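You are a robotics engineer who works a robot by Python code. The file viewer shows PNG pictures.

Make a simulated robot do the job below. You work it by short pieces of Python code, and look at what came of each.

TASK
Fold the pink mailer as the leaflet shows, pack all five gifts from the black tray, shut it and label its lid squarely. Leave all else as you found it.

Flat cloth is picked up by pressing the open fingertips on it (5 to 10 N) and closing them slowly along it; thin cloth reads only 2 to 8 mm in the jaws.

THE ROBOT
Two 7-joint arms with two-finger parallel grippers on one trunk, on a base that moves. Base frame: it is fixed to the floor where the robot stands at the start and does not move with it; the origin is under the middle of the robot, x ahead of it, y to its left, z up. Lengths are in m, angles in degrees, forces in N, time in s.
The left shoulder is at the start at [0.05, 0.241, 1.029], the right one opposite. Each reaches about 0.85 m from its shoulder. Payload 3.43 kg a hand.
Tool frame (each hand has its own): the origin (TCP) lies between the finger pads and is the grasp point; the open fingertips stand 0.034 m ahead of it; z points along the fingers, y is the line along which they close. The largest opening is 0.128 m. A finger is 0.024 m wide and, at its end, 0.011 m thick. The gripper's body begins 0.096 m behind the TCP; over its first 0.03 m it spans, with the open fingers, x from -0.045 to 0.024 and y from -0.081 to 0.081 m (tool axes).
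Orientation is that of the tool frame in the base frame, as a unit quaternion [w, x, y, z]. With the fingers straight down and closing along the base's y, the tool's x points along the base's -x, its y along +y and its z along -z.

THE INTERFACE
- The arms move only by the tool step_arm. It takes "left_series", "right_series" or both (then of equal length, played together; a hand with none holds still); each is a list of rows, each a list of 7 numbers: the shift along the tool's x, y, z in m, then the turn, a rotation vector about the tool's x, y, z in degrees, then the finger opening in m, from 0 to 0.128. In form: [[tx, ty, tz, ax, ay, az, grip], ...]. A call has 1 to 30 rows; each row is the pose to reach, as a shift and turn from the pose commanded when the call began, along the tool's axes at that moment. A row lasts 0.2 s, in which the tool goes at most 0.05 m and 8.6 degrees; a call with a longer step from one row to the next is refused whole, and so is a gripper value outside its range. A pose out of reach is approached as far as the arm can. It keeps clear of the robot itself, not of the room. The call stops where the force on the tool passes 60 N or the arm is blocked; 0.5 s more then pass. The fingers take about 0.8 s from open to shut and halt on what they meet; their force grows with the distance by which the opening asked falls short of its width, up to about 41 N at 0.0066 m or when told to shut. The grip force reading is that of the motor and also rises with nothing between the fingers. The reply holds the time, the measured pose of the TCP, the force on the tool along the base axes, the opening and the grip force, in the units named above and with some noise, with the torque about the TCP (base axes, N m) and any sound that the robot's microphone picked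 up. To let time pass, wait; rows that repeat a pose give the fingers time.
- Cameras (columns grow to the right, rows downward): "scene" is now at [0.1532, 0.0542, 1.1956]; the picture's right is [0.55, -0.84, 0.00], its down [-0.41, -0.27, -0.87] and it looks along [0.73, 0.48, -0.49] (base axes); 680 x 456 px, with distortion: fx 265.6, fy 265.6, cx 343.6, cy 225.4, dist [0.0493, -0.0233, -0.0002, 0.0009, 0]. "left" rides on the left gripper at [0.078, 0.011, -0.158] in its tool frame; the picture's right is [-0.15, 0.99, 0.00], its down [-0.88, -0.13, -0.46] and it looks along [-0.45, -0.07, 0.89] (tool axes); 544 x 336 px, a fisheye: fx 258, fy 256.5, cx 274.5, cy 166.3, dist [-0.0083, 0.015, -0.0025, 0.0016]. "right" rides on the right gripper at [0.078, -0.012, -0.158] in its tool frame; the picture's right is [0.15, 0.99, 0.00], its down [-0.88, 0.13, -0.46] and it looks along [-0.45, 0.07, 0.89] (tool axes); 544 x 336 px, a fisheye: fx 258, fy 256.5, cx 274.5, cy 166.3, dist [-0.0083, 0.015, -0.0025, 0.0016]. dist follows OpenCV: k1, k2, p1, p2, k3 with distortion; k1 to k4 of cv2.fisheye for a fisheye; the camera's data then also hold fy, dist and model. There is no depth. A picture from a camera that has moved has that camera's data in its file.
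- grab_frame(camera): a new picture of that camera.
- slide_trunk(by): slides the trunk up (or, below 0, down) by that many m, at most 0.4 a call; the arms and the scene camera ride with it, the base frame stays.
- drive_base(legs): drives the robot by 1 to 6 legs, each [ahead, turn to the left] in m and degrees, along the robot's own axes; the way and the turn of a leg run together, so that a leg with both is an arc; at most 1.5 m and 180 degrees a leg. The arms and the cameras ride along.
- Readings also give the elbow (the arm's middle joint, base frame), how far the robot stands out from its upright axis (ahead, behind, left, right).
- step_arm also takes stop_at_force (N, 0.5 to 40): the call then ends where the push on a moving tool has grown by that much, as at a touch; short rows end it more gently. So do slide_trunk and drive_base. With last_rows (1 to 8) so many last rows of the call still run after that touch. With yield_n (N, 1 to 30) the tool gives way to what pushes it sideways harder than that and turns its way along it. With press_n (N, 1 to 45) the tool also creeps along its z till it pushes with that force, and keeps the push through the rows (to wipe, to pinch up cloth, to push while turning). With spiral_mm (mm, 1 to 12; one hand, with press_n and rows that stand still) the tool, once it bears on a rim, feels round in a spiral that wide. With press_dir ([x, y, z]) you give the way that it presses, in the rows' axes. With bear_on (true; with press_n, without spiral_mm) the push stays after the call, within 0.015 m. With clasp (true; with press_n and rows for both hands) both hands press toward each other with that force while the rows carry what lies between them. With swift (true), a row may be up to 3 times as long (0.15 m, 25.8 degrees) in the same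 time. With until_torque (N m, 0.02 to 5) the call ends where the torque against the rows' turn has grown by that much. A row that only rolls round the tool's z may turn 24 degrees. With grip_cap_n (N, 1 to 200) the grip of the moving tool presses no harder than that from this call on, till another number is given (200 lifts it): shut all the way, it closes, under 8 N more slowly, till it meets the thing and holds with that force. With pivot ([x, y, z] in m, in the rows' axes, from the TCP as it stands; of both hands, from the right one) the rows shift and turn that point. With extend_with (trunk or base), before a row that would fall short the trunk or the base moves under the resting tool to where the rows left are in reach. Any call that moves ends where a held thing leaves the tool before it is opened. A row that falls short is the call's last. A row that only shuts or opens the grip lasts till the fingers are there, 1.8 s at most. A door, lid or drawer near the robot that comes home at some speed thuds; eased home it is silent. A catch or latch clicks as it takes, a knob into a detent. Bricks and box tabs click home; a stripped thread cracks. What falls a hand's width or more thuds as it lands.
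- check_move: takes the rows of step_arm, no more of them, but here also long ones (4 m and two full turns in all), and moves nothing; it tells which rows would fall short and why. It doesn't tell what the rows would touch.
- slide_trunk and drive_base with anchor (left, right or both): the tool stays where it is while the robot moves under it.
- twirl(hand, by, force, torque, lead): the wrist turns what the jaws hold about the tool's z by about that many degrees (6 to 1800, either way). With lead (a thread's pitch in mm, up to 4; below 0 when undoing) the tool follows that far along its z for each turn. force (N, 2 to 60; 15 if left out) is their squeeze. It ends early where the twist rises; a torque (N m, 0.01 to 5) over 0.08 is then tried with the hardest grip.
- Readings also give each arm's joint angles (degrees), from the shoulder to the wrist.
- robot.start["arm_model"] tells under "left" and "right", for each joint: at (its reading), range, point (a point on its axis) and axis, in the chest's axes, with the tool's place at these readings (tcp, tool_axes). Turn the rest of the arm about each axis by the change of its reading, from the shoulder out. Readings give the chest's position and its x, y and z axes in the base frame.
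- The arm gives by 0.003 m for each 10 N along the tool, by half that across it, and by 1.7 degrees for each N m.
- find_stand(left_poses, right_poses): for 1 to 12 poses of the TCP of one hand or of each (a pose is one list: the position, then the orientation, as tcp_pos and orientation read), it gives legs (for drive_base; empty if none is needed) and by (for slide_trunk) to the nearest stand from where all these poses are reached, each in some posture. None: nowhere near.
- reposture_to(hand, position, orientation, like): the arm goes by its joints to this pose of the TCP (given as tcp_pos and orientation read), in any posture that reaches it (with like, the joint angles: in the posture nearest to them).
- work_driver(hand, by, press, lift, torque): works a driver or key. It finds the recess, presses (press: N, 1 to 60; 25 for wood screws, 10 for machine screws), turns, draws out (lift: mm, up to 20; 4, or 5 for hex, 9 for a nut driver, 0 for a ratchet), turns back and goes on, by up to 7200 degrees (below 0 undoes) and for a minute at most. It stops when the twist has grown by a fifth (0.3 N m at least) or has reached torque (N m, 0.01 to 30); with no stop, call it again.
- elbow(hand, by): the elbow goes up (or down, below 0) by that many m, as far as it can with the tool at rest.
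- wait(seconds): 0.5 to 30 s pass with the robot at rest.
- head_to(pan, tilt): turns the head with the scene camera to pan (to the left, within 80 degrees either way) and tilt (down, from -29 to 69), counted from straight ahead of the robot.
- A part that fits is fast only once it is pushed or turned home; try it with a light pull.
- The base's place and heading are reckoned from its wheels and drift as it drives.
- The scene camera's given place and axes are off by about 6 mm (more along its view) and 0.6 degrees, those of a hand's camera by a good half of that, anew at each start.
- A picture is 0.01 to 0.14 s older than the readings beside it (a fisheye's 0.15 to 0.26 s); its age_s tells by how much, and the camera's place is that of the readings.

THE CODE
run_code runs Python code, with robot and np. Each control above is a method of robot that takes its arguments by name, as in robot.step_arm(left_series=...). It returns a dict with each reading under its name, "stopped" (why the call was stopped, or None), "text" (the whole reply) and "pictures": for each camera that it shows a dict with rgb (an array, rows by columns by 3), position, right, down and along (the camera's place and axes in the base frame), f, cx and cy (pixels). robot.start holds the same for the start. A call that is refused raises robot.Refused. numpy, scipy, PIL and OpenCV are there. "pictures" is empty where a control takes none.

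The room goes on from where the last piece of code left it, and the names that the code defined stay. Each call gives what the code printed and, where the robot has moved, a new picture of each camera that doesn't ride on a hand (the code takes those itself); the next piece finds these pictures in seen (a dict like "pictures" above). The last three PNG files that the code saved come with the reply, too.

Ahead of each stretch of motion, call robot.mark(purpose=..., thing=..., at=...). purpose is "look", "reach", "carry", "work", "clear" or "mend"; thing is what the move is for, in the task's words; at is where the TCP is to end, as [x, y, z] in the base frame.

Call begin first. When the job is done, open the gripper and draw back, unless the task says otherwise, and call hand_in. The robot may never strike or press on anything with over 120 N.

Request:
begin()

```text
The code runs in /workdir/runs/start0.
clock: 0.0
left_tcp_pos: [0.3188, 0.467, 1.0844]
left_orientation: [0.0, -0.001, 1.0, -0.001]
left_force: [0.2, 0.2, 0.1]
left_torque: [0.03, 0.01, 0.0]
left_width: 0.128
left_finger_force: 0.1
left_joint angles: [8.8, 123.5, 14.7, 91.0, 126.0, -110.2, 9.7]
left_elbow: [0.0419, 0.4953, 1.2026]
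right_tcp_pos: [0.3678, 0.066, 1.0602]
right_orientation: [0.0, 0.0, 1.0, 0.0]
right_force: [-0.7, -0.2, 0.1]
right_torque: [0.03, 0.03, 0.03]
right_width: 0.1278
right_finger_force: 0.1
right_joint angles: [114.5, -4.1, -67.9, 72.2, -70.8, 115.2, -94.4]
right_elbow: [0.3266, -0.1992, 1.161]
trunk travel left (down, up): [-0.2, 0.201]
robot x, y, heading: [0.0, 0.0009, -0.1]
stands out: [0.412, 0.28, 0.563, 0.295]
chest position: [0.0002, 0.0002, 1.0288]
chest axes: [[1.0, 0.0, 0.0], [0.0, 1.0, 0.0], [0.0, 0.0, 1.0]]
head pan, tilt: [33.1, 29.2]
at 0 s; pictures: scene
```

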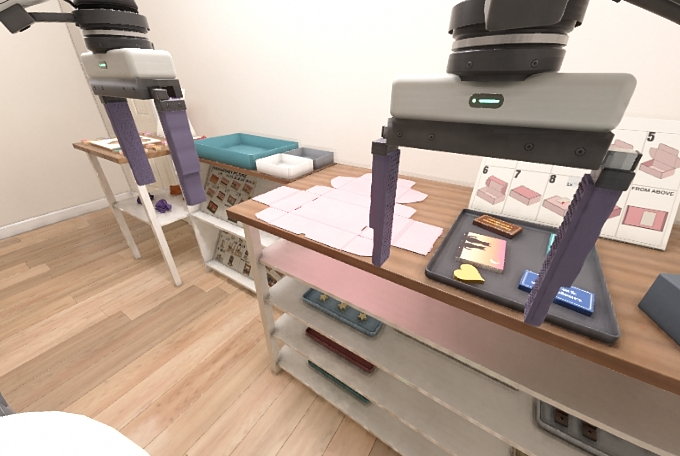

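```python
from PIL import Image
import cv2, json
print(robot.start.keys())
print(robot.start['text'] if 'text' in robot.start else '')
print(robot.start['arm_model'])
def save(p,name,scale=1):
    im=Image.fromarray(p['rgb'])
    if scale!=1: im=im.resize((int(im.width*scale),int(im.height*scale)),Image.LANCZOS)
    im.save(name)
P={}
for c in ['scene','left','right']:
    r=robot.grab_frame(camera=c)
    p=r['pictures'][c]
    P[c]=p
    print(c,{k:v for k,v in p.items() if k!='rgb'})
    save(p,c+'.png',2)
```

```text
dict_keys(['stopped', 'text', 'clock', 'left_tcp_pos', 'left_orientation', 'left_force', 'left_torque', 'left_width', 'left_finger_force', 'left_joint angles', 'left_elbow', 'right_tcp_pos', 'right_orientation', 'right_force', 'right_torque', 'right_width', 'right_finger_force', 'right_joint angles', 'right_elbow', 'trunk travel left (down, up)', 'robot x, y, heading', 'stands out', 'chest position', 'chest axes', 'head pan, tilt', 'pictures', 'arm_model'])
clock: 0.0
left_tcp_pos: [0.3188, 0.467, 1.0844]
left_orientation: [0.0, -0.001, 1.0, -0.001]
left_force: [0.2, 0.2, 0.1]
left_torque: [0.03, 0.01, 0.0]
left_width: 0.128
left_finger_force: 0.1
left_joint angles: [8.8, 123.5, 14.7, 91.0, 126.0, -110.2, 9.7]
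left_elbow: [0.0419, 0.4953, 1.2026]
right_tcp_pos: [0.3678, 0.066, 1.0602]
right_orientation: [0.0, 0.0, 1.0, 0.0]
right_force: [-0.7, -0.2, 0.1]
right_torque: [0.03, 0.03, 0.03]
right_width: 0.1278
right_finger_force: 0.1
right_joint angles: [114.5, -4.1, -67.9, 72.2, -70.8, 115.2, -94.4]
right_elbow: [0.3266, -0.1992, 1.161]
trunk travel left (down, up): [-0.2, 0.201]
robot x, y, heading: [0.0, 0.0009, -0.1]
stands out: [0.412, 0.28, 0.563, 0.295]
chest position: [0.0002, 0.0002, 1.0288]
chest axes: [[1.0, 0.0, 0.0], [0.0, 1.0, 0.0], [0.0, 0.0, 1.0]]
head pan, tilt: [33.1, 29.2]
{'left': {'at': [8.79, 123.45, 14.71, 91.04, 125.97, -110.22, 9.66], 'range': [[-66.0, 170.0], [-23.0, 147.0], [-147.0, 147.0], [2.0, 144.0], [-164.0, 164.0], [-115.0, 115.0], [-172.0, 172.0]], 'point': [[0.05, 0.1767, 0.0], [0.05, 0.2411, 0.0], [0.0422, 0.3187, 0.0507], [0.0424, 0.497, 0.176], [0.1298, 0.4987, 0.2204], [0.3185, 0.4671, 0.2912], [0.3186, 0.4671, 0.2362]], 'axis': [[0.0, -1.0, 0.0], [0.9883, 0.0, 0.1527], [0.0842, -0.8343, -0.5448], [0.3742, 0.5332, -0.7587], [-0.9249, 0.1552, -0.3472], [-0.1653, -0.9862, -0.0005], [-0.0017, -0.0002, 1.0]], 'slides': [False, False, False, False, False, False, False], 'tcp': [0.3189, 0.4671, 0.0552], 'tool_axes': [[-1.0, -0.0026, -0.0017], [-0.0026, 1.0, 0.0002], [0.0017, 0.0002, -1.0]]}, 'right': {'at': [114.5, -4.14, -67.9, 72.25, -70.82, 115.16, -94.43], 'range': [[-66.0, 170.0], [-23.0, 147.0], [-147.0, 147.0], [2.0, 144.0], [-164.0, 164.0], [-115.0, 115.0], [-172.0, 172.0]], 'point': [[0.05, -0.1768, 0.0], [0.05, -0.2412, 0.0], [0.1344, -0.2344, 0.0385], [0.327, -0.2003, 0.1345], [0.3524, -0.1179, 0.1813], [0.3667, 0.0661, 0.2682], [0.3667, 0.0661, 0.2132]], 'axis': [[0.0, -1.0, 0.0], [0.4147, 0.0, -0.91], [0.9076, 0.0722, 0.4136], [-0.3595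, -0.3752, 0.8544], [0.0702, 0.9021, 0.4257], [-0.997, 0.0779, -0.0007], [0.0008, 0.0005, -1.0]], 'slides': [False, False, False, False, False, False, False], 'tcp': [0.3669, 0.0662, 0.0322], 'tool_axes': [[-1.0, 0.0006, -0.0008], [0.0006, 1.0, 0.0005], [0.0008, 0.0005, -1.0]]}}
scene {'position': array([0.1532, 0.0542, 1.1956]), 'right': array([ 0.5458, -0.8379,  0.    ]), 'down': array([-0.4084, -0.266 , -0.8732]), 'along': array([ 0.7317,  0.4766, -0.4874]), 'f': 265.6, 'cx': 343.6, 'cy': 225.4, 'fy': 265.6, 'dist': array([ 0.0493, -0.0233, -0.0002,  0.0009,  0.    ]), 'model': 'radial', 'age_s': 0.028}
left {'position': array([0.2408, 0.4783, 1.2424]), 'right': array([0.1442, 0.9895, 0.002 ]), 'down': array([ 0.8798, -0.1292,  0.4575]), 'along': array([ 0.453 , -0.0642, -0.8892]), 'f': 258.0, 'cx': 274.5, 'cy': 166.3, 'fy': 256.5, 'dist': array([-0.0083,  0.015 , -0.0025,  0.0016]), 'model': 'fisheye', 'age_s': 0.258}
right {'position': array([0.2898, 0.0537, 1.2182]), 'right': array([-0.1446,  0.9895,  0.0015]), 'down': array([0.8803, 0.128 , 0.4569]), 'along': array([ 0.4518,  0.0674, -0.8895]), 'f': 258.0, 'cx': 274.5, 'cy': 166.3, 'fy': 256.5, 'dist': array([-0.0083,  0.015 , -0.0025,  0.0016]), 'model': 'fisheye', 'age_s': 0.23}
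at 0 s; pictures: scene.png, left.png, right.png
```

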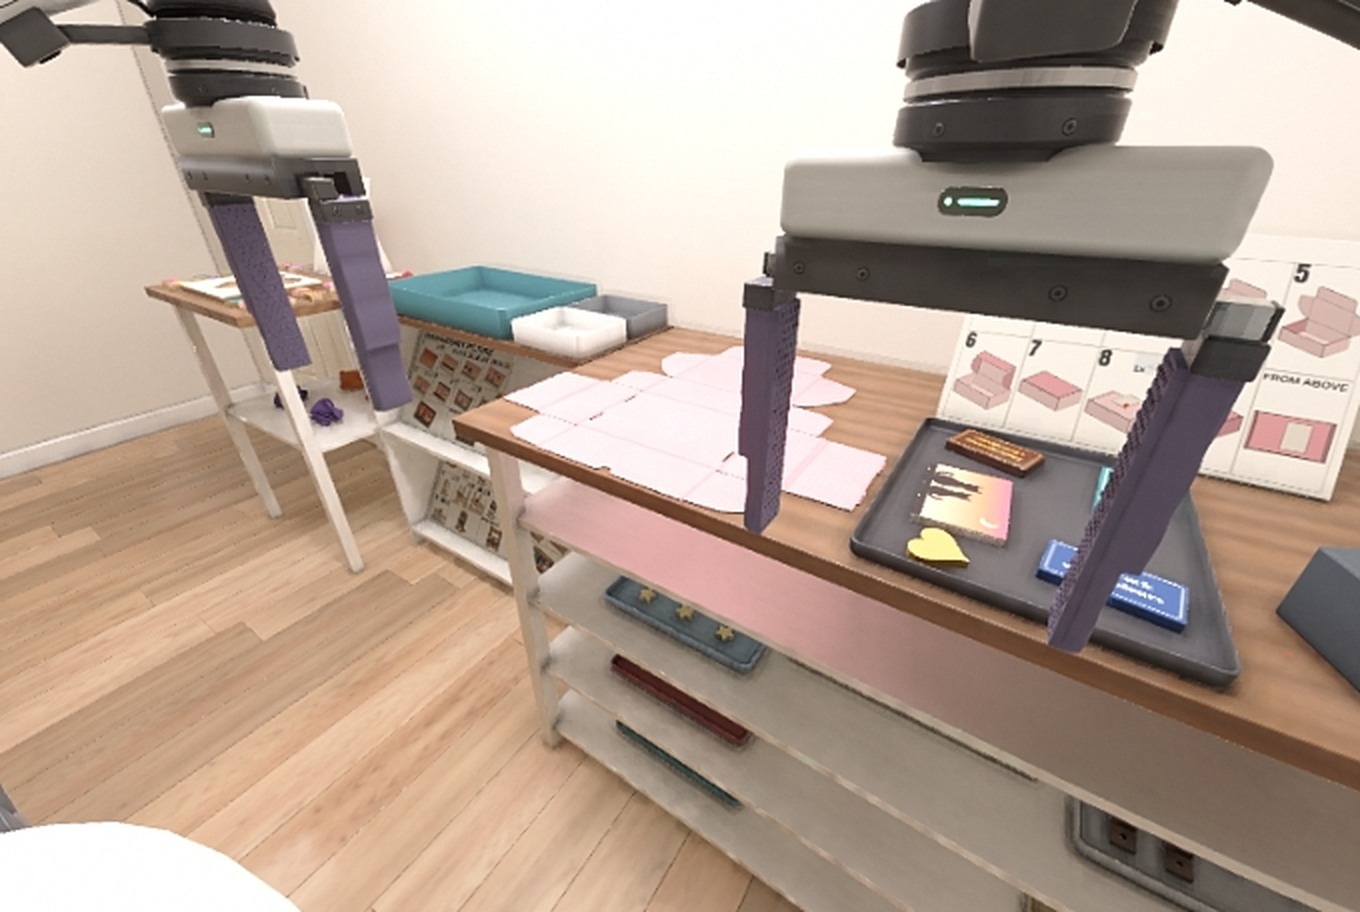

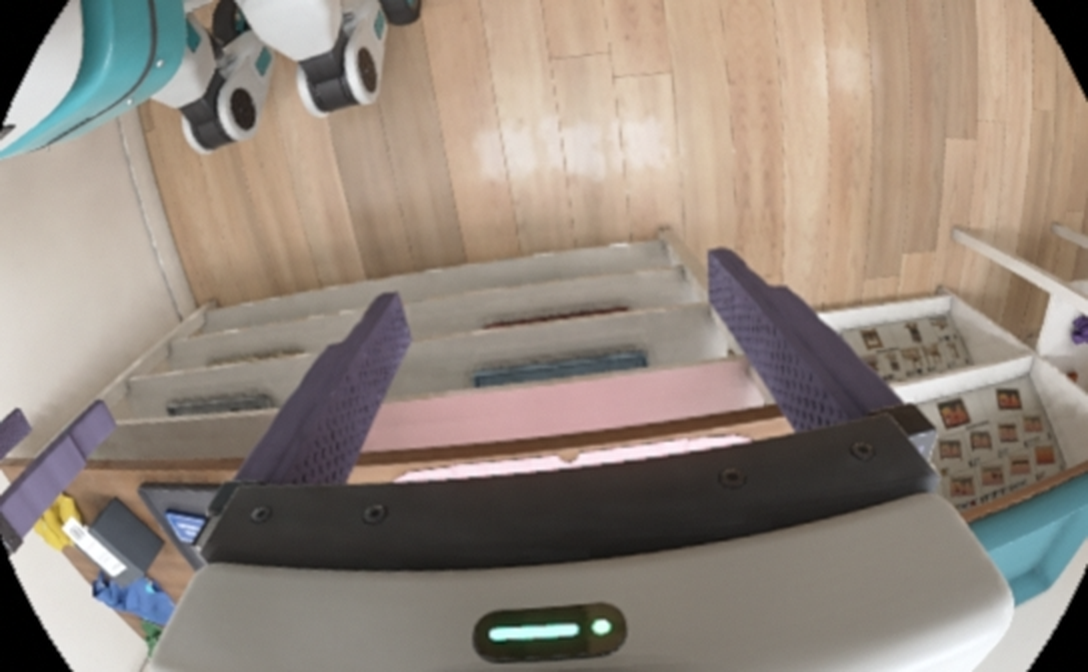

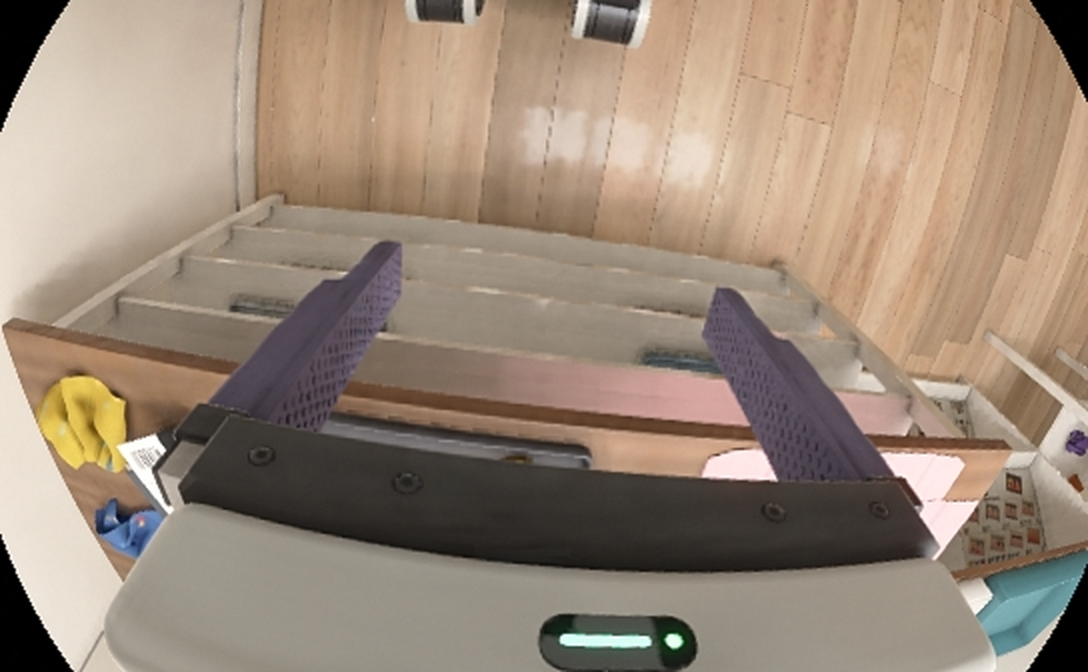

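```python
from scipy.spatial.transform import Rotation as Rot
np.set_printoptions(precision=4,suppress=True,linewidth=160)
def K(p): return np.array([[p['f'],0,p['cx']],[0,p.get('fy',p['f']),p['cy']],[0,0,1.]])
def RC(p): return np.stack([p['right'],p['down'],p['along']],1)
def ray(p,uv):
    uv=np.array(uv,float).reshape(-1,1,2)
    if p['model']=='fisheye':
        x=(uv[:,0,0]-p['cx'])/p['f']; y=(uv[:,0,1]-p['cy'])/p['fy']
        td=np.hypot(x,y); th=td.copy(); k=p['dist']
        for _ in range(20):
            t2=th*th
            th=td/(1+k[0]*t2+k[1]*t2**2+k[2]*t2**3+k[3]*t2**4)
        s=np.sin(th)/np.maximum(td,1e-9)
        d=np.stack([x*s,y*s,np.cos(th)],1)
    else:
        n=cv2.undistortPointsIter(uv,K(p),np.array(p['dist']),None,None,(3,100,1e-9)).reshape(-1,2)
        d=np.c_[n,np.ones(len(n))]
    d=d@RC(p).T
    return d/np.linalg.norm(d,axis=1,keepdims=True)
def proj(p,X):
    X=np.array(X,float).reshape(-1,3)
    c=(X-p['position'])@RC(p)
    k=p['dist']
    if p['model']=='fisheye':
        r=np.hypot(c[:,0],c[:,1]); th=np.arctan2(r,c[:,2]); t2=th*th
        td=th*(1+k[0]*t2+k[1]*t2**2+k[2]*t2**3+k[3]*t2**4)
        x=c[:,0]/np.maximum(r,1e-12)*td; y=c[:,1]/np.maximum(r,1e-12)*td
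    else:
        z=np.maximum(c[:,2],1e-6)
        a=c[:,0]/z; b=c[:,1]/z; r2=np.minimum(a*a+b*b,3.2)
        g=1+k[0]*r2+k[1]*r2**2+k[4]*r2**3
        x=a*g+2*k[2]*a*b+k[3]*(r2+2*a*a); y=b*g+k[2]*(r2+2*b*b)+2*k[3]*a*b
    return np.stack([x*p['f']+p['cx'],y*p['fy']+p['cy']],1)
def onz(p,uv,z):
    d=ray(p,uv); t=(z-p['position'][2])/d[:,2]
    return p['position']+d*t[:,None]
def tri(*obs):
    A=np.zeros((3,3));b=np.zeros(3);L=[]
    for p,uv in obs:
        d=ray(p,uv)[0];M=np.eye(3)-np.outer(d,d);A+=M;b+=M@p['position'];L.append((M,p['position']))
    X=np.linalg.solve(A,b)
    return X,[round(float(np.linalg.norm(M@(X-o))),4) for M,o in L]
P0=dict(P)
def h(u,v,s=2): return ((u+.5)/s-.5,(v+.5)/s-.5)
print('table corner',tri((P['scene'],h(456,420)),(P['right'],h(1007,448))))
print('notch',tri((P['scene'],h(605,467)),(P['left'],h(569,461))))
print('tray corner',tri((P['scene'],h(853,540)),(P['right'],h(590,452))))
def crop(p,box,name,s=4):
    im=Image.fromarray(p['rgb']).crop(box); im=im.resize((im.width*s,im.height*s),Image.BICUBIC); im.save(name)
crop(P['scene'],(220,150,460,280),'a.png',6)
crop(P['scene'],(440,100,680,350),'b.png',5)
```

```text
table corner (array([0.564 , 0.7286, 0.8486]), [0.0025, 0.0025])
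notch (array([0.5757, 0.4499, 0.8583]), [0.0035, 0.0035])
tray corner (array([0.5746, 0.1367, 0.8752]), [0.0052, 0.0052])
at 0 s; pictures: a.png, b.png
```

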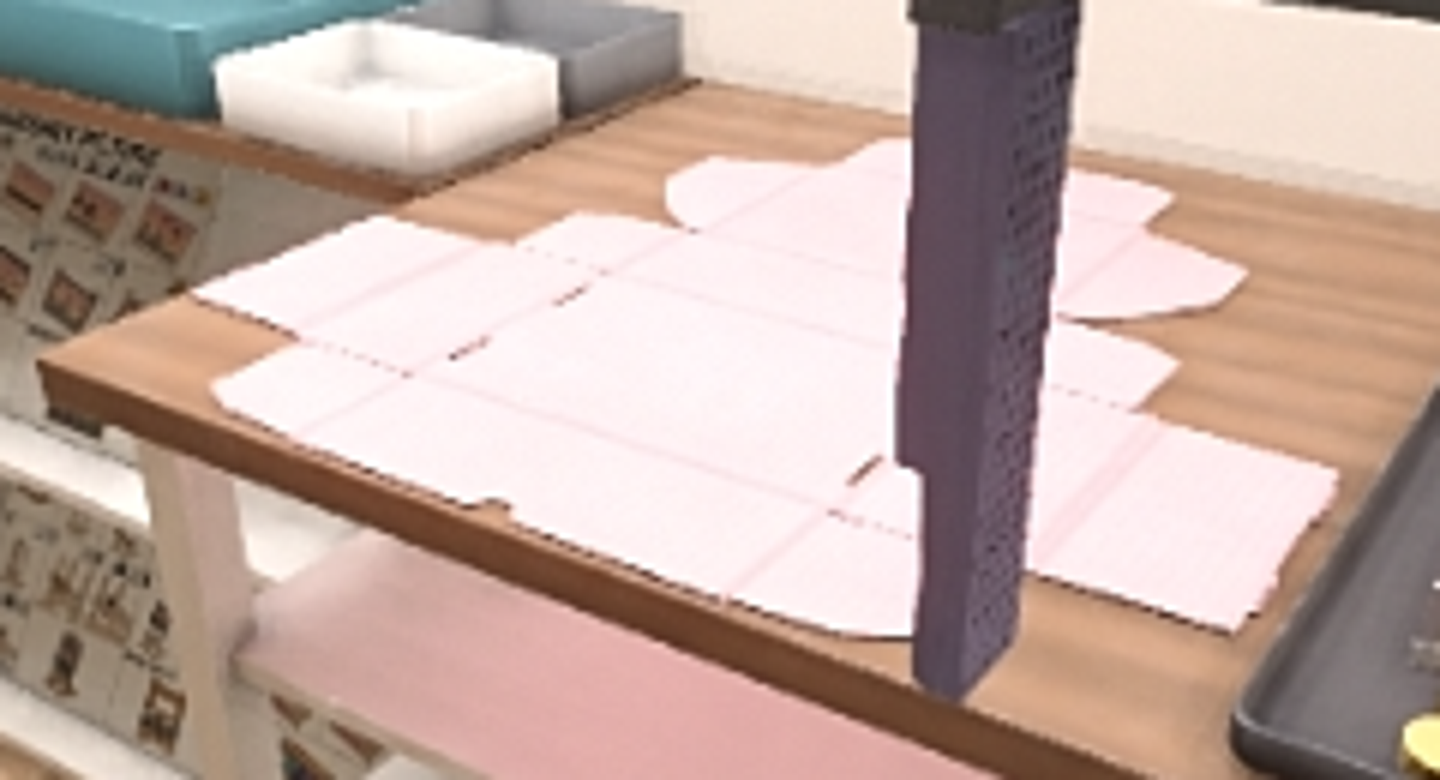

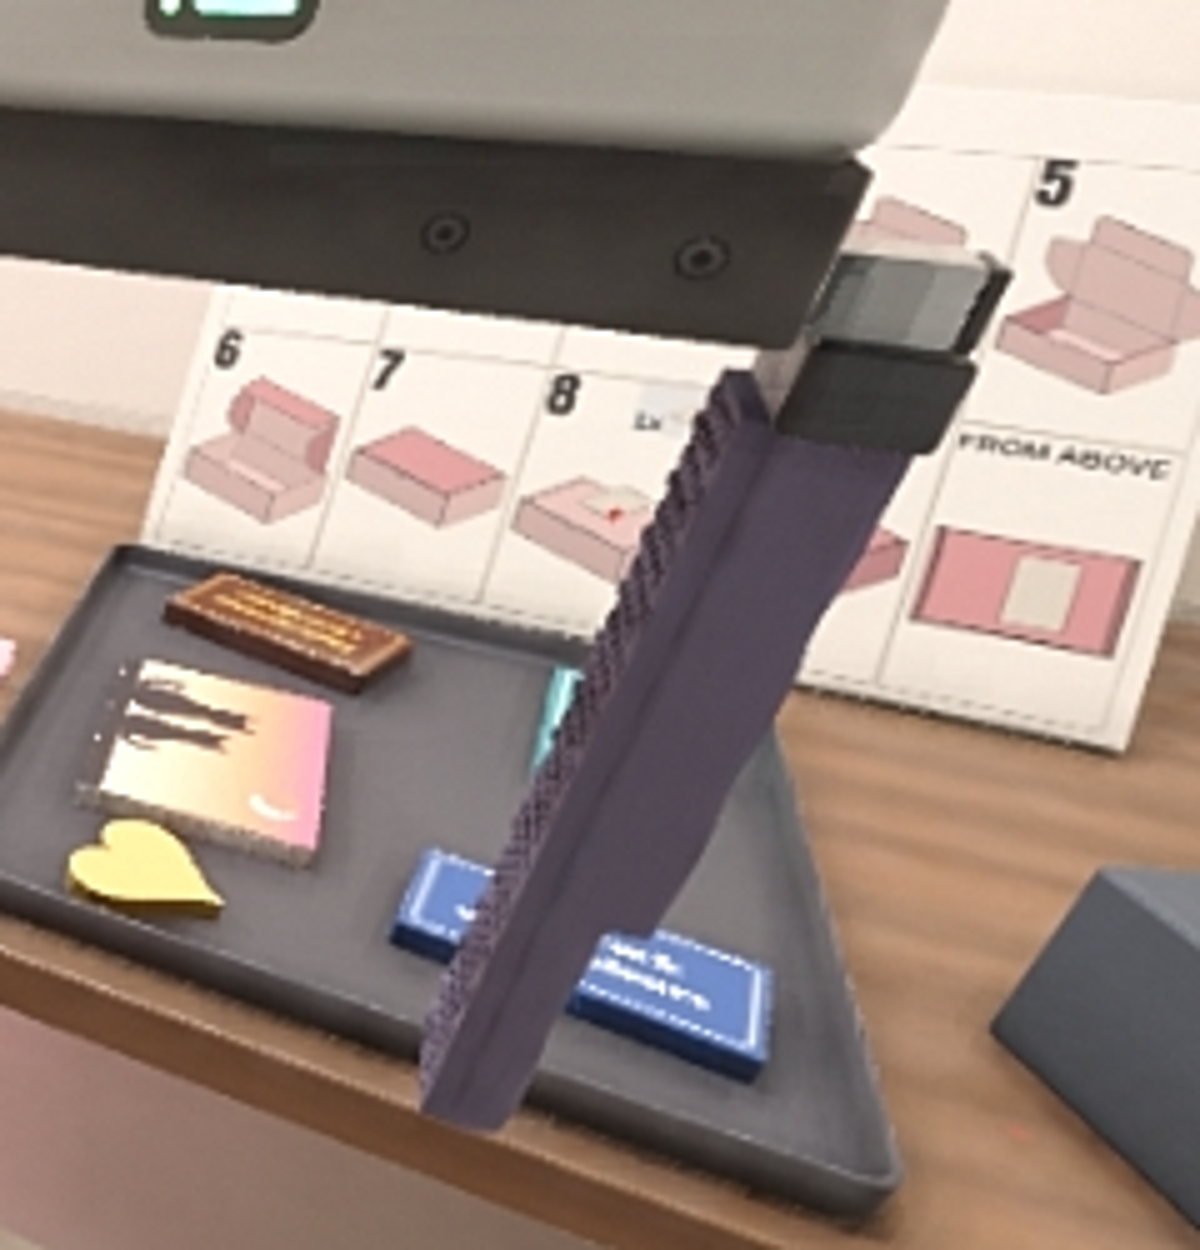

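```python
from PIL import ImageDraw
def ortho(p,z,xr,yr,res=0.001,name=None,grid=0.05,rgb=None):
    xs=np.arange(xr[1],xr[0],-res); ys=np.arange(yr[1],yr[0],-res)
    X,Y=np.meshgrid(xs,ys,indexing='ij')
    pts=np.stack([X,Y,np.full_like(X,z)],-1).reshape(-1,3)
    uv=proj(p,pts).reshape(X.shape+(2,)).astype(np.float32)
    im=cv2.remap(p['rgb'] if rgb is None else rgb,uv[...,0],uv[...,1],cv2.INTER_CUBIC)
    I=Image.fromarray(im); d=ImageDraw.Draw(I)
    if grid:
        for x in np.arange(np.ceil(xr[0]/grid)*grid,xr[1],grid):
            v=(xr[1]-x)/res; d.line([(0,v),(12,v)],fill=(0,0,255)); d.text((14,v-5),'%.2f'%x,fill=(0,0,255))
            for y in np.arange(np.ceil(yr[0]/grid)*grid,yr[1],grid):
                u=(yr[1]-y)/res; d.line([(u-2,v),(u+2,v)],fill=(0,0,255)); d.line([(u,v-2),(u,v+2)],fill=(0,0,255))
        for y in np.arange(np.ceil(yr[0]/grid)*grid,yr[1],grid):
            u=(yr[1]-y)/res; d.line([(u,0),(u,12)],fill=(0,0,255)); d.text((u-10,14),'%.2f'%y,fill=(0,0,255))
    if name: I.save(name)
    return im
def avg(cam,n=8):
    ims=[]
    for i in range(n):
        p=robot.grab_frame(camera=cam)['pictures'][cam]; ims.append(p['rgb'].astype(float))
    p=dict(p); p['rgb']=np.clip(np.mean(ims,0)+.5,0,255).astype(np.uint8); return p
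S0=avg('scene')
ortho(S0,0.857,(0.5,1.25),(-0.3,0.85),0.0008,'a.png')
print(robot.grab_frame(camera='scene')['text'])
```

```text
taken
at 0 s; pictures: a.png
```

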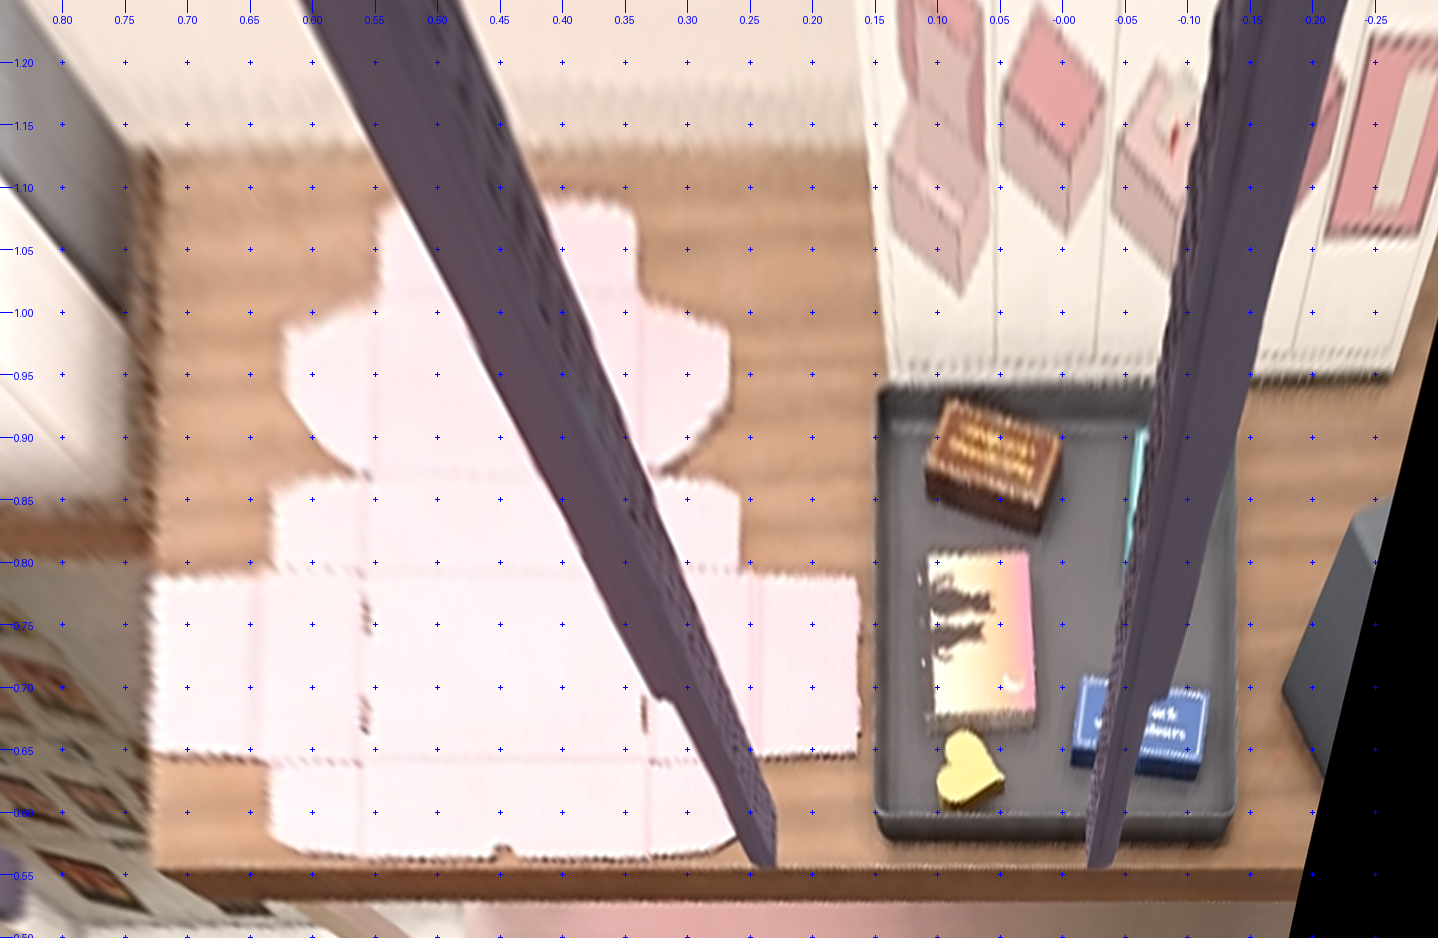

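```python
from scipy.spatial.transform import Slerp
def q2R(q): return Rot.from_quat([q[1],q[2],q[3],q[0]]).as_matrix()
def R2q(R):
    q=Rot.from_matrix(R).as_quat(); return [float(q[3]),float(q[0]),float(q[1]),float(q[2])]
ST={'r':robot.start}
CMD={}
def sync(hand,r=None,grip=None):
    r=r or ST['r']
    g=CMD[hand][2] if (hand in CMD and grip is None) else (grip if grip is not None else 0.128)
    CMD[hand]=[np.array(r[hand+'_tcp_pos'],float),q2R(r[hand+'_orientation']),g]
sync('left');sync('right')
RD=np.array([[-1,0,0],[0,1,0],[0,0,-1.]])
def Rz(a): return Rot.from_euler('z',a,degrees=True).as_matrix()
def Ry(a): return Rot.from_euler('y',a,degrees=True).as_matrix()
def Rx(a): return Rot.from_euler('x',a,degrees=True).as_matrix()
print('wheels',onz(P0['right'],[h(445,22),h(610,44)],0.06), onz(P0['left'],[h(210,152),h(335,114)],0.06))
print('legs',onz(P0['right'],[h(280,197),h(780,263)],0.0), onz(P0['left'],[h(665,230),h(205,305)],0.0))
def rows_from(hand,poses):
    p0,R0,_=CMD[hand]; out=[]
    for p,R,g in poses:
        t=R0.T@(np.array(p)-p0); rv=Rot.from_matrix(R0.T@R).as_rotvec(degrees=True)
        out.append([float(v) for v in list(t)+list(rv)]+[float(np.clip(g,0,0.128))])
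    return out
print(robot.check_move(right_series=rows_from('right',[([0.33,-0.30,1.07],RD,0.128)])))
```

```text
wheels [[ 0.1601 -0.1912  0.06  ]
 [ 0.1647  0.1685  0.06  ]] [[ 0.1869 -0.4047  0.06  ]
 [ 0.1945 -0.0212  0.06  ]]
legs [[ 0.6128 -0.6068  0.    ]
 [ 0.6107  0.7242  0.    ]] [[ 0.6246  0.7198  0.    ]
 [ 0.6214 -0.6526  0.    ]]
{'stopped': None, 'text': 'every row is in reach', 'every row is in reach': '', 'pictures': {}}
at 0 s; pictures: scene
```

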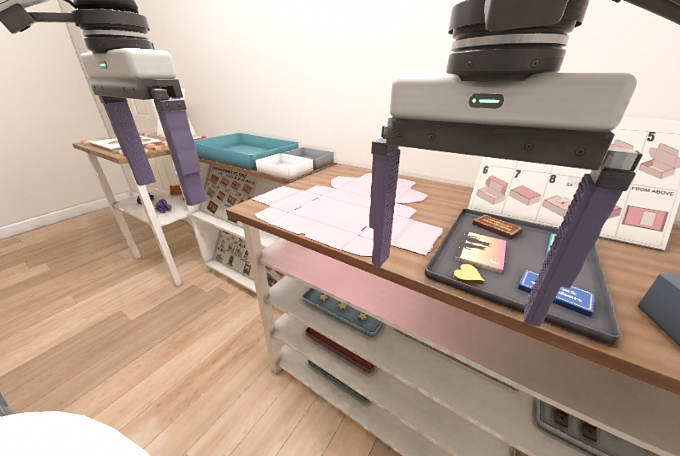

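```python
def seg_n(a,b,v,w):
    d=np.linalg.norm(np.array(b[0])-np.array(a[0])); ang=np.degrees(Rot.from_matrix(a[1].T@b[1]).magnitude())
    return max(d/v,ang/w)
def lerp(a,b,s):
    R=a[1]@Rot.from_rotvec(s*Rot.from_matrix(a[1].T@b[1]).as_rotvec()).as_matrix()
    return (np.array(a[0])*(1-s)+np.array(b[0])*s,R,a[2]*(1-s)+b[2]*s)
def fill(hand,wps,start=None):
    cur=start or CMD[hand]; out=[]
    for w in wps:
        w=list(w)+[None]*(3-len(w))
        cur=(np.array(cur[0] if w[0] is None else w[0],float),cur[1] if w[1] is None else w[1],cur[2] if w[2] is None else w[2])
        out.append(cur)
    return out
def path(hand,wps,v=0.04,w=7.5,start=None):
    cur=start or CMD[hand]; out=[]
    for b in fill(hand,wps,start):
        n=max(1,int(np.ceil(seg_n(cur,b,v,w)-1e-6)))
        out+=[lerp(cur,b,(i+1)/n) for i in range(n)]; cur=b
    return out
def path2(lw,rw,v=0.04,w=7.5):
    L=fill('left',lw);R=fill('right',rw);a=CMD['left'];b=CMD['right'];ol=[];orr=[]
    for l,r in zip(L,R):
        n=max(1,int(np.ceil(max(seg_n(a,l,v,w),seg_n(b,r,v,w))-1e-6)))
        ol+=[lerp(a,l,(i+1)/n) for i in range(n)];orr+=[lerp(b,r,(i+1)/n) for i in range(n)];a=l;b=r
    return ol,orr
def brief(r,hands=('left','right')):
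    for hd in hands:
        print(' ',hd,'pos',np.array(r[hd+'_tcp_pos']),'F',r[hd+'_force'],'T',r[hd+'_torque'],'w',r[hd+'_width'],'ff',r[hd+'_finger_force'],'err',np.round((np.array(r[hd+'_tcp_pos'])-CMD[hd][0])*1000,1),round(np.degrees(Rot.from_matrix(CMD[hd][1].T@q2R(r[hd+'_orientation'])).magnitude()),1))
    std=set(robot.start.keys())
    for line in r['text'].split('\n'):
        if line.split(':')[0] not in std: print('  >',line)
    if r['stopped']: print('  STOPPED',r['stopped'])
def play(left=None,right=None,quiet=False,**kw):
    n=max(len(left or []),len(right or []))
    if left and len(left)<n: left=left+[left[-1]]*(n-len(left))
    if right and len(right)<n: right=right+[right[-1]]*(n-len(right))
    hands=[hd for hd,s in (('left',left),('right',right)) if s]
    for i in range(0,n,30):
        a={}
        if left: a['left_series']=rows_from('left',left[i:i+30])
        if right: a['right_series']=rows_from('right',right[i:i+30])
        r=robot.step_arm(**a,**kw); ST['r']=r
        for hd,s in (('left',left),('right',right)):
            if s:
                last=s[i:i+30][-1]; CMD[hd]=[np.array(last[0],float),last[1],last[2]]
                if r['stopped'] or any(k in kw for k in('press_n','yield_n')): sync(hd,r)
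        if r['stopped']: break
    if not quiet or r['stopped']: brief(r,hands)
    return r
robot.mark(purpose='look',thing='leaflet',at=[0.30,-0.36,1.08])
r=play(right=path('right',[([0.30,-0.36,1.08],RD,0.128)]))
r=robot.head_to(pan=-12,tilt=20); ST['r']=r
print(r['text'])
S1=avg('scene',12)
save(S1,'a.png',2)
```

```text
right pos [ 0.2986 -0.346   1.0804] F [1.4, 0.2, -0.1] T [-0.03, 0.02, 0.0] w 0.1278 ff 0.0 err [-1.4 14.   0.4] 0.1
  > right hand out of reach, approached as far as the arm can: row 11 (row 11: joint 1, 6 at its end (1 is at the shoulder); short by 0.013 m and 0.0 degrees)
  > right joints allow a turn about the tool's z of: [310.0, -30.0]
clock: 4.2
left_tcp_pos: [0.3188, 0.467, 1.0844]
left_orientation: [0.0, -0.002, 1.0, -0.001]
left_force: [0.7, -0.2, 0.2]
left_torque: [0.0, -0.01, 0.03]
left_width: 0.128
left_finger_force: 0.0
left_joint angles: [8.8, 123.4, 14.7, 91.1, 125.9, -110.2, 9.7]
left_elbow: [0.0419, 0.4953, 1.2026]
right_tcp_pos: [0.2984, -0.346, 1.0802]
right_orientation: [0.001, 0.0, 1.0, -0.001]
right_force: [-0.2, 0.9, -0.6]
right_torque: [0.02, -0.02, 0.03]
right_width: 0.1278
right_finger_force: 0.1
right_joint angles: [168.5, 63.9, -126.6, 107.4, -49.3, 115.6, -137.8]
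right_elbow: [0.0928, -0.5123, 1.178]
trunk travel left (down, up): [-0.2, 0.201]
robot x, y, heading: [0.0, 0.0009, -0.1]
stands out: [0.364, 0.28, 0.563, 0.583]
chest position: [0.0002, 0.0002, 1.0291]
chest axes: [[1.0, 0.0, 0.0], [0.0, 1.0, 0.0], [0.0, 0.0, 1.0]]
head pan, tilt: [-12.0, 20.0]
at 4 s; pictures: scene, a.png
```

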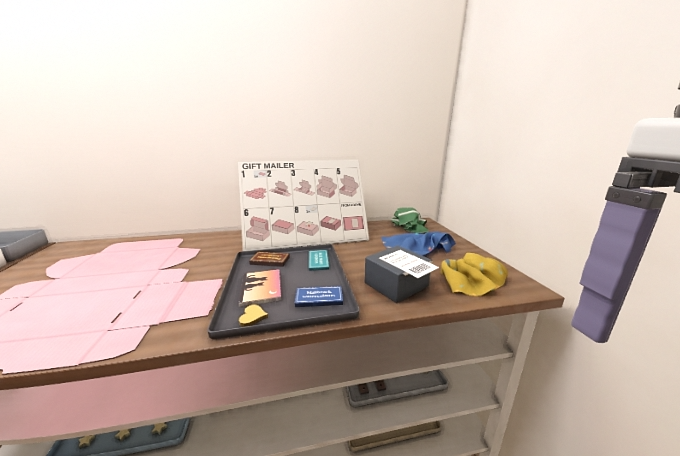

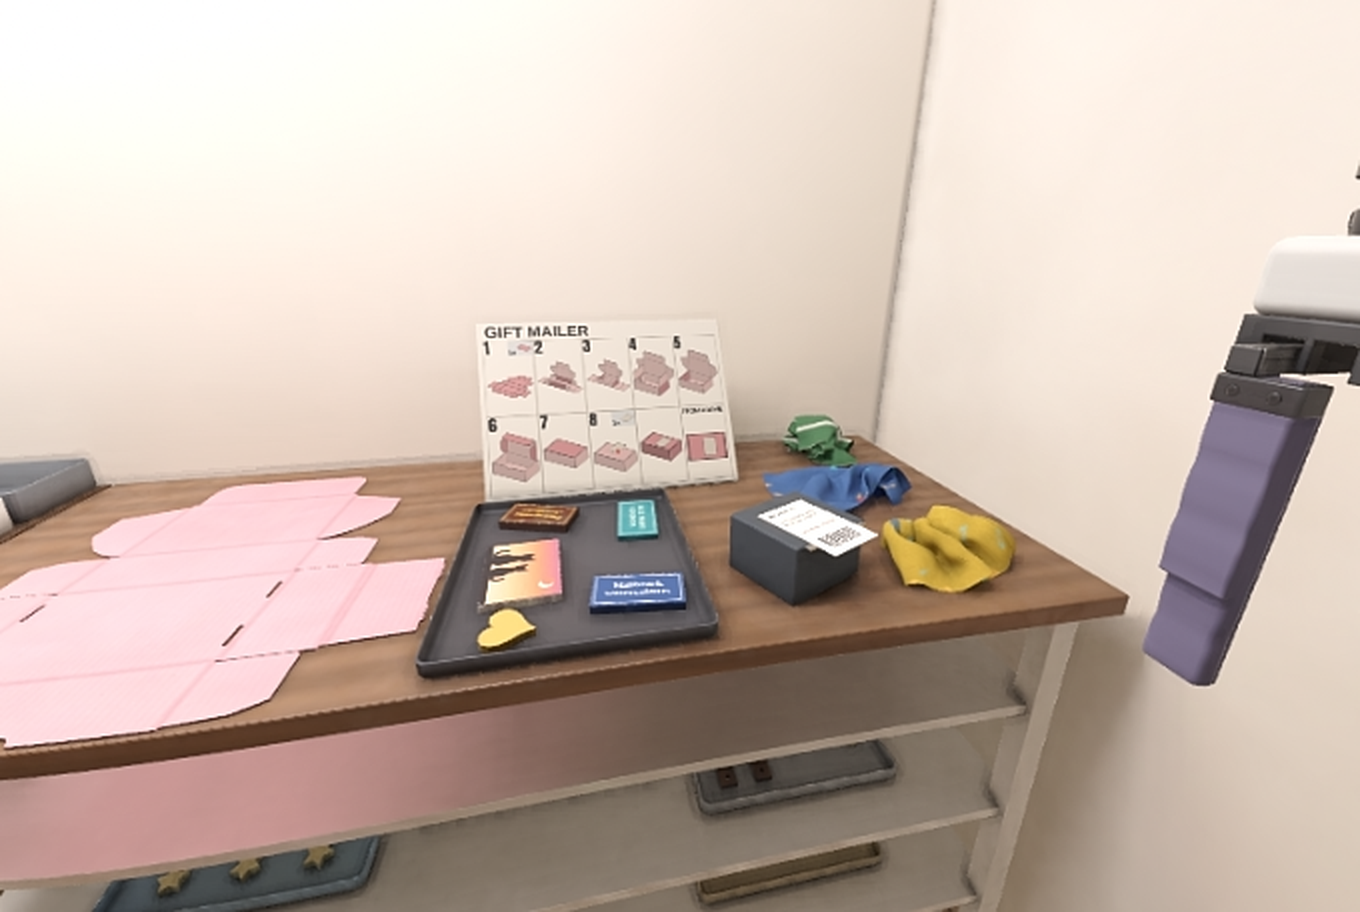

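```python
sync('right')
S1=avg('scene',24)
crop(S1,(232,152,376,256),'a.png',10)
crop(S1,(355,235,450,310),'b.png',12)
ortho(S1,0.857,(0.5,1.25),(-0.7,0.7),0.001,'c.png')
print({k:v for k,v in S1.items() if k!='rgb'})
```

```text
{'position': array([ 0.1707, -0.0213,  1.2119]), 'right': array([-0.2073, -0.9783,  0.    ]), 'down': array([-0.3346,  0.0709, -0.9397]), 'along': array([ 0.9192, -0.1948, -0.3421]), 'f': 265.6, 'cx': 343.6, 'cy': 225.4, 'fy': 265.6, 'dist': array([ 0.0493, -0.0233, -0.0002,  0.0009,  0.    ]), 'model': 'radial', 'age_s': 0.04}
at 4 s; pictures: a.png, b.png, c.png
```

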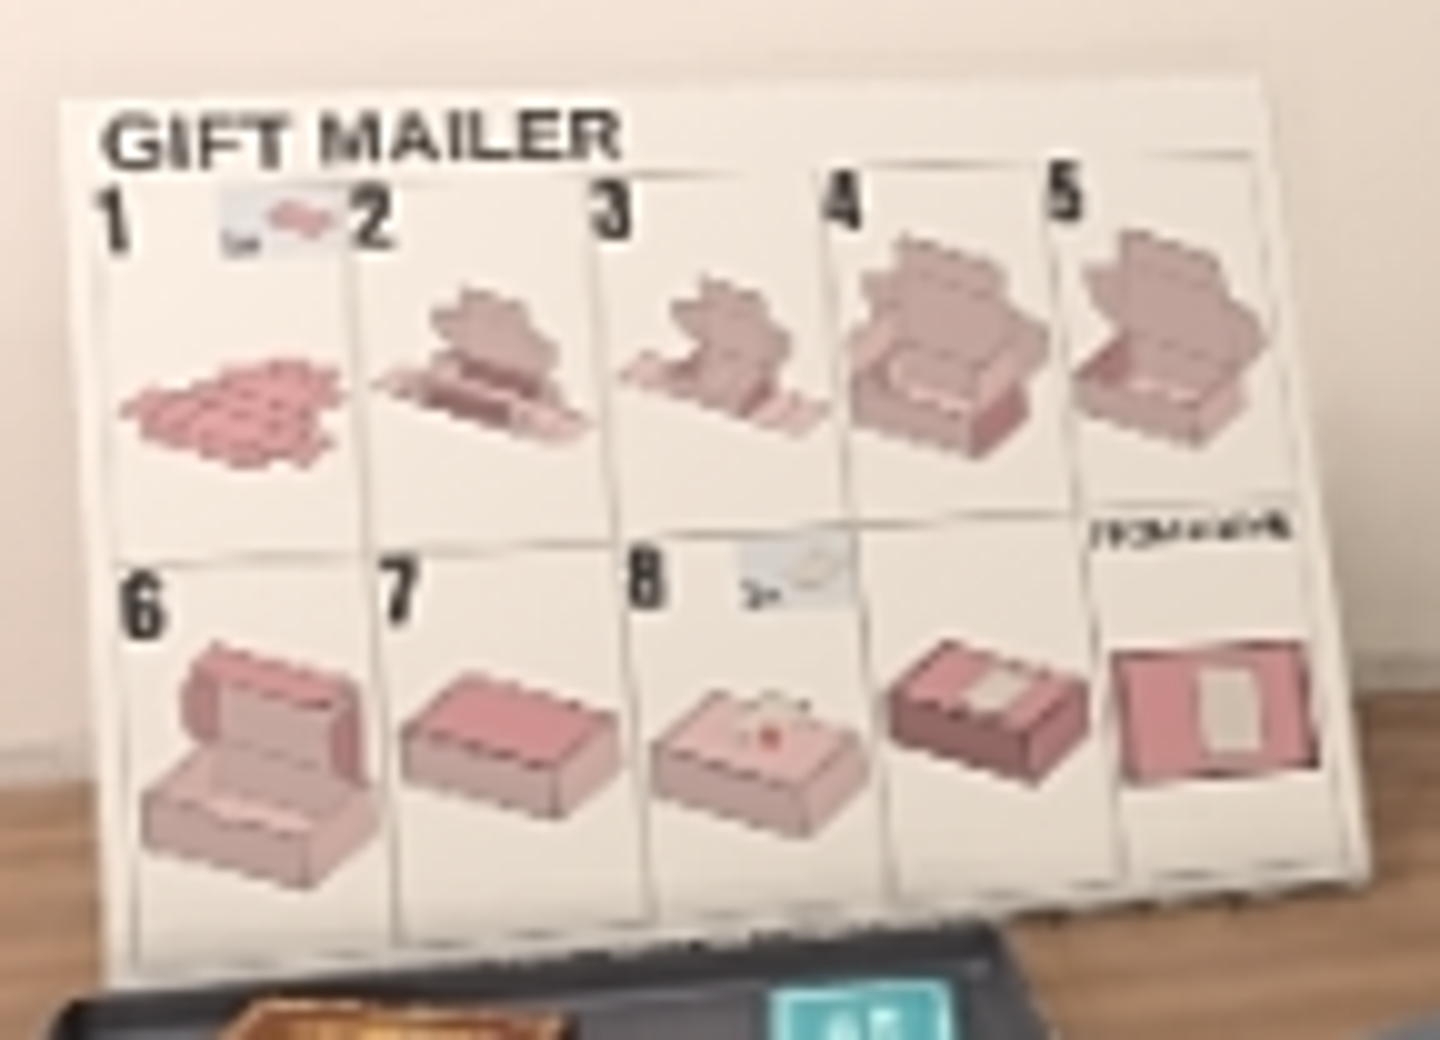

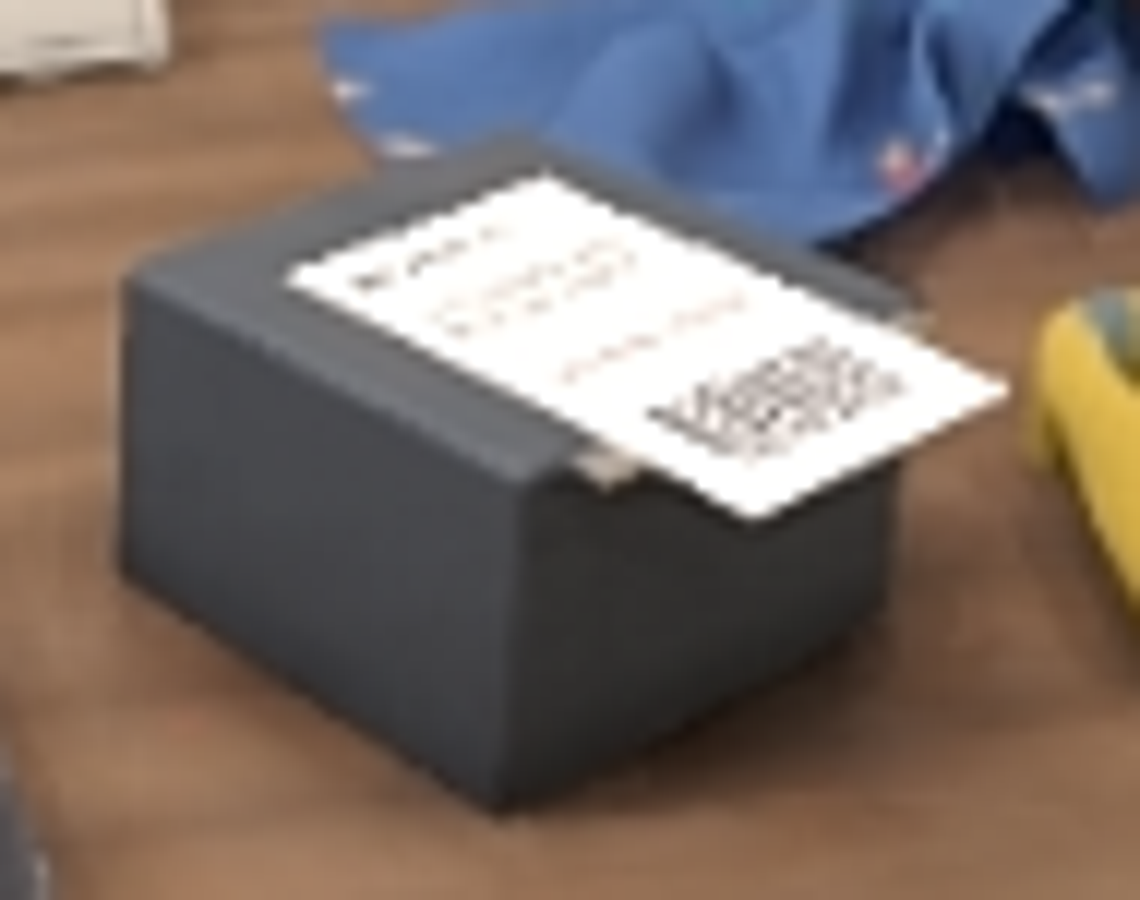

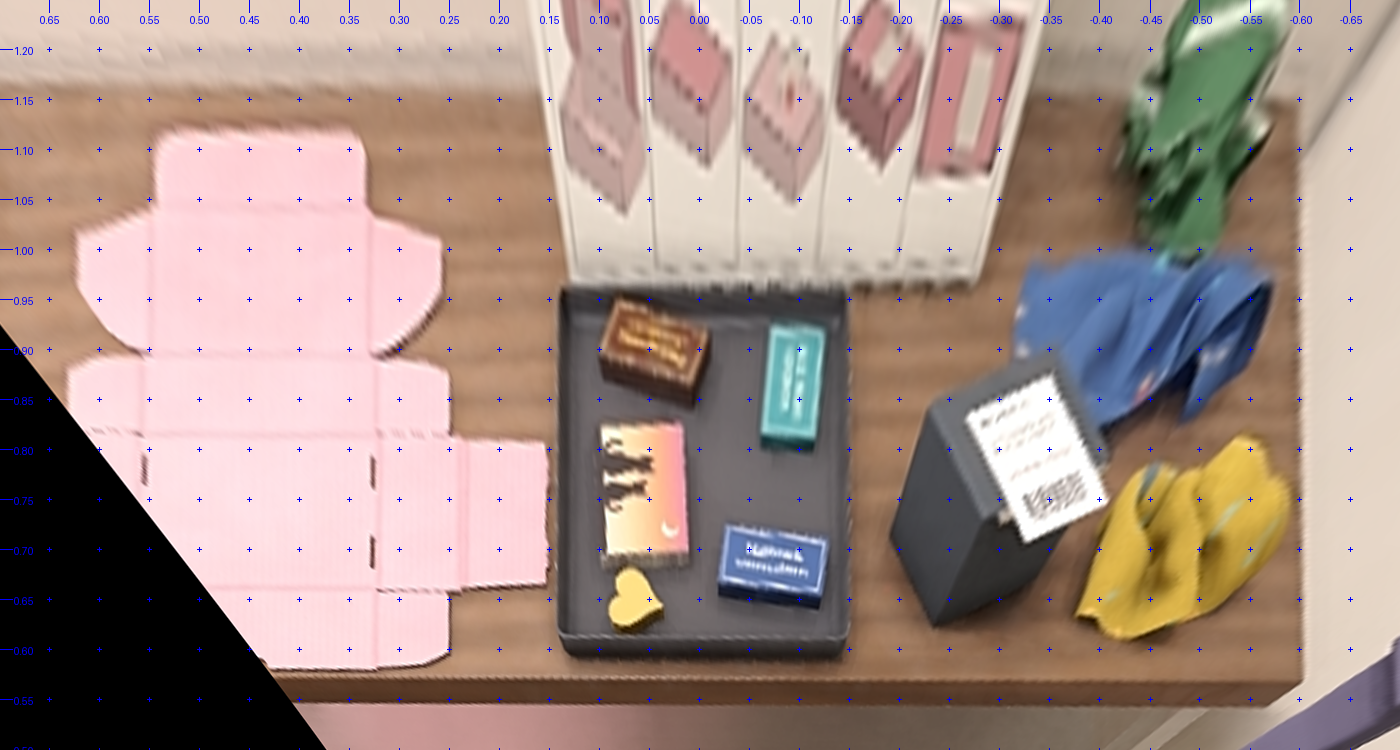

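```python
AM=robot.start['arm_model']
def rodr(a,t):
    Kx=np.array([[0,-a[2],a[1]],[a[2],0,-a[0]],[-a[1],a[0],0]]); return np.eye(3)+np.sin(t)*Kx+(1-np.cos(t))*Kx@Kx
MOD={}
for hd in ('left','right'):
    m=AM[hd]; ax=np.array(m['axis']); ax/=np.linalg.norm(ax,axis=1,keepdims=True)
    TA=np.array(m['tool_axes']).T; U,_,Vt=np.linalg.svd(TA)
    MOD[hd]=dict(at=np.array(m['at']),ax=ax,pt=np.array(m['point']),tcp=np.array(m['tcp']),TA=U@Vt,rng=np.array(m['range']))
def fk(hd,q,full=False):
    m=MOD[hd]; R=np.eye(3); t=np.zeros(3); pts=[];axs=[]
    for i in range(7):
        pts.append(R@m['pt'][i]+t); axs.append(R@m['ax'][i])
        Ri=rodr(m['ax'][i],np.radians(q[i]-m['at'][i])); ti=m['pt'][i]-Ri@m['pt'][i]
        t=R@ti+t; R=R@Ri
    p=R@m['tcp']+t; Rt=R@m['TA']
    return (p,Rt,np.array(pts),np.array(axs)) if full else (p,Rt)
r=ST['r']
print(fk('right',r['right_joint angles'])[0]+r['chest position'], r['right_tcp_pos'])
for hd in ('left','right'):
    p,R,pts,axs=fk(hd,np.zeros(7),True); print(hd,p,'\n',R,'\n',pts,'\n',axs)
```

```text
[ 0.2982 -0.3455  1.0799] [0.2984, -0.346, 1.0802]
left [ 0.0499  0.2412 -0.846 ] 
 [[-1.     -0.0001 -0.0001]
 [-0.0001  1.      0.0001]
 [ 0.0001  0.0001 -1.    ]] 
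 [[ 0.05    0.1767  0.    ]
 [ 0.05    0.2411  0.    ]
 [ 0.05    0.2411 -0.093 ]
 [ 0.07    0.2411 -0.31  ]
 [ 0.05    0.2411 -0.406 ]
 [ 0.0499  0.2412 -0.61  ]
 [ 0.0499  0.2412 -0.665 ]] 
 [[ 0.     -1.      0.    ]
 [ 1.      0.     -0.0001]
 [ 0.0001 -0.0001  1.    ]
 [ 0.     -1.     -0.0001]
 [ 0.0001 -0.0002  1.    ]
 [ 0.     -1.     -0.0002]
 [ 0.0001 -0.0001  1.    ]]
right [ 0.0499 -0.2411 -0.846 ] 
 [[-1.     -0.0001 -0.    ]
 [-0.0001  1.      0.    ]
 [ 0.      0.     -1.    ]] 
 [[ 0.05   -0.1768  0.    ]
 [ 0.05   -0.2412  0.    ]
 [ 0.05   -0.2411 -0.093 ]
 [ 0.07   -0.2411 -0.31  ]
 [ 0.0499 -0.241  -0.406 ]
 [ 0.0499 -0.2411 -0.61  ]
 [ 0.0499 -0.2411 -0.665 ]] 
 [[ 0.     -1.      0.    ]
 [-1.      0.      0.    ]
 [-0.      0.     -1.    ]
 [ 0.     -1.     -0.    ]
 [-0.0001  0.     -1.    ]
 [ 0.     -1.      0.    ]
 [-0.      0.     -1.    ]]
at 4 s; pictures: none, as the robot has not moved
```

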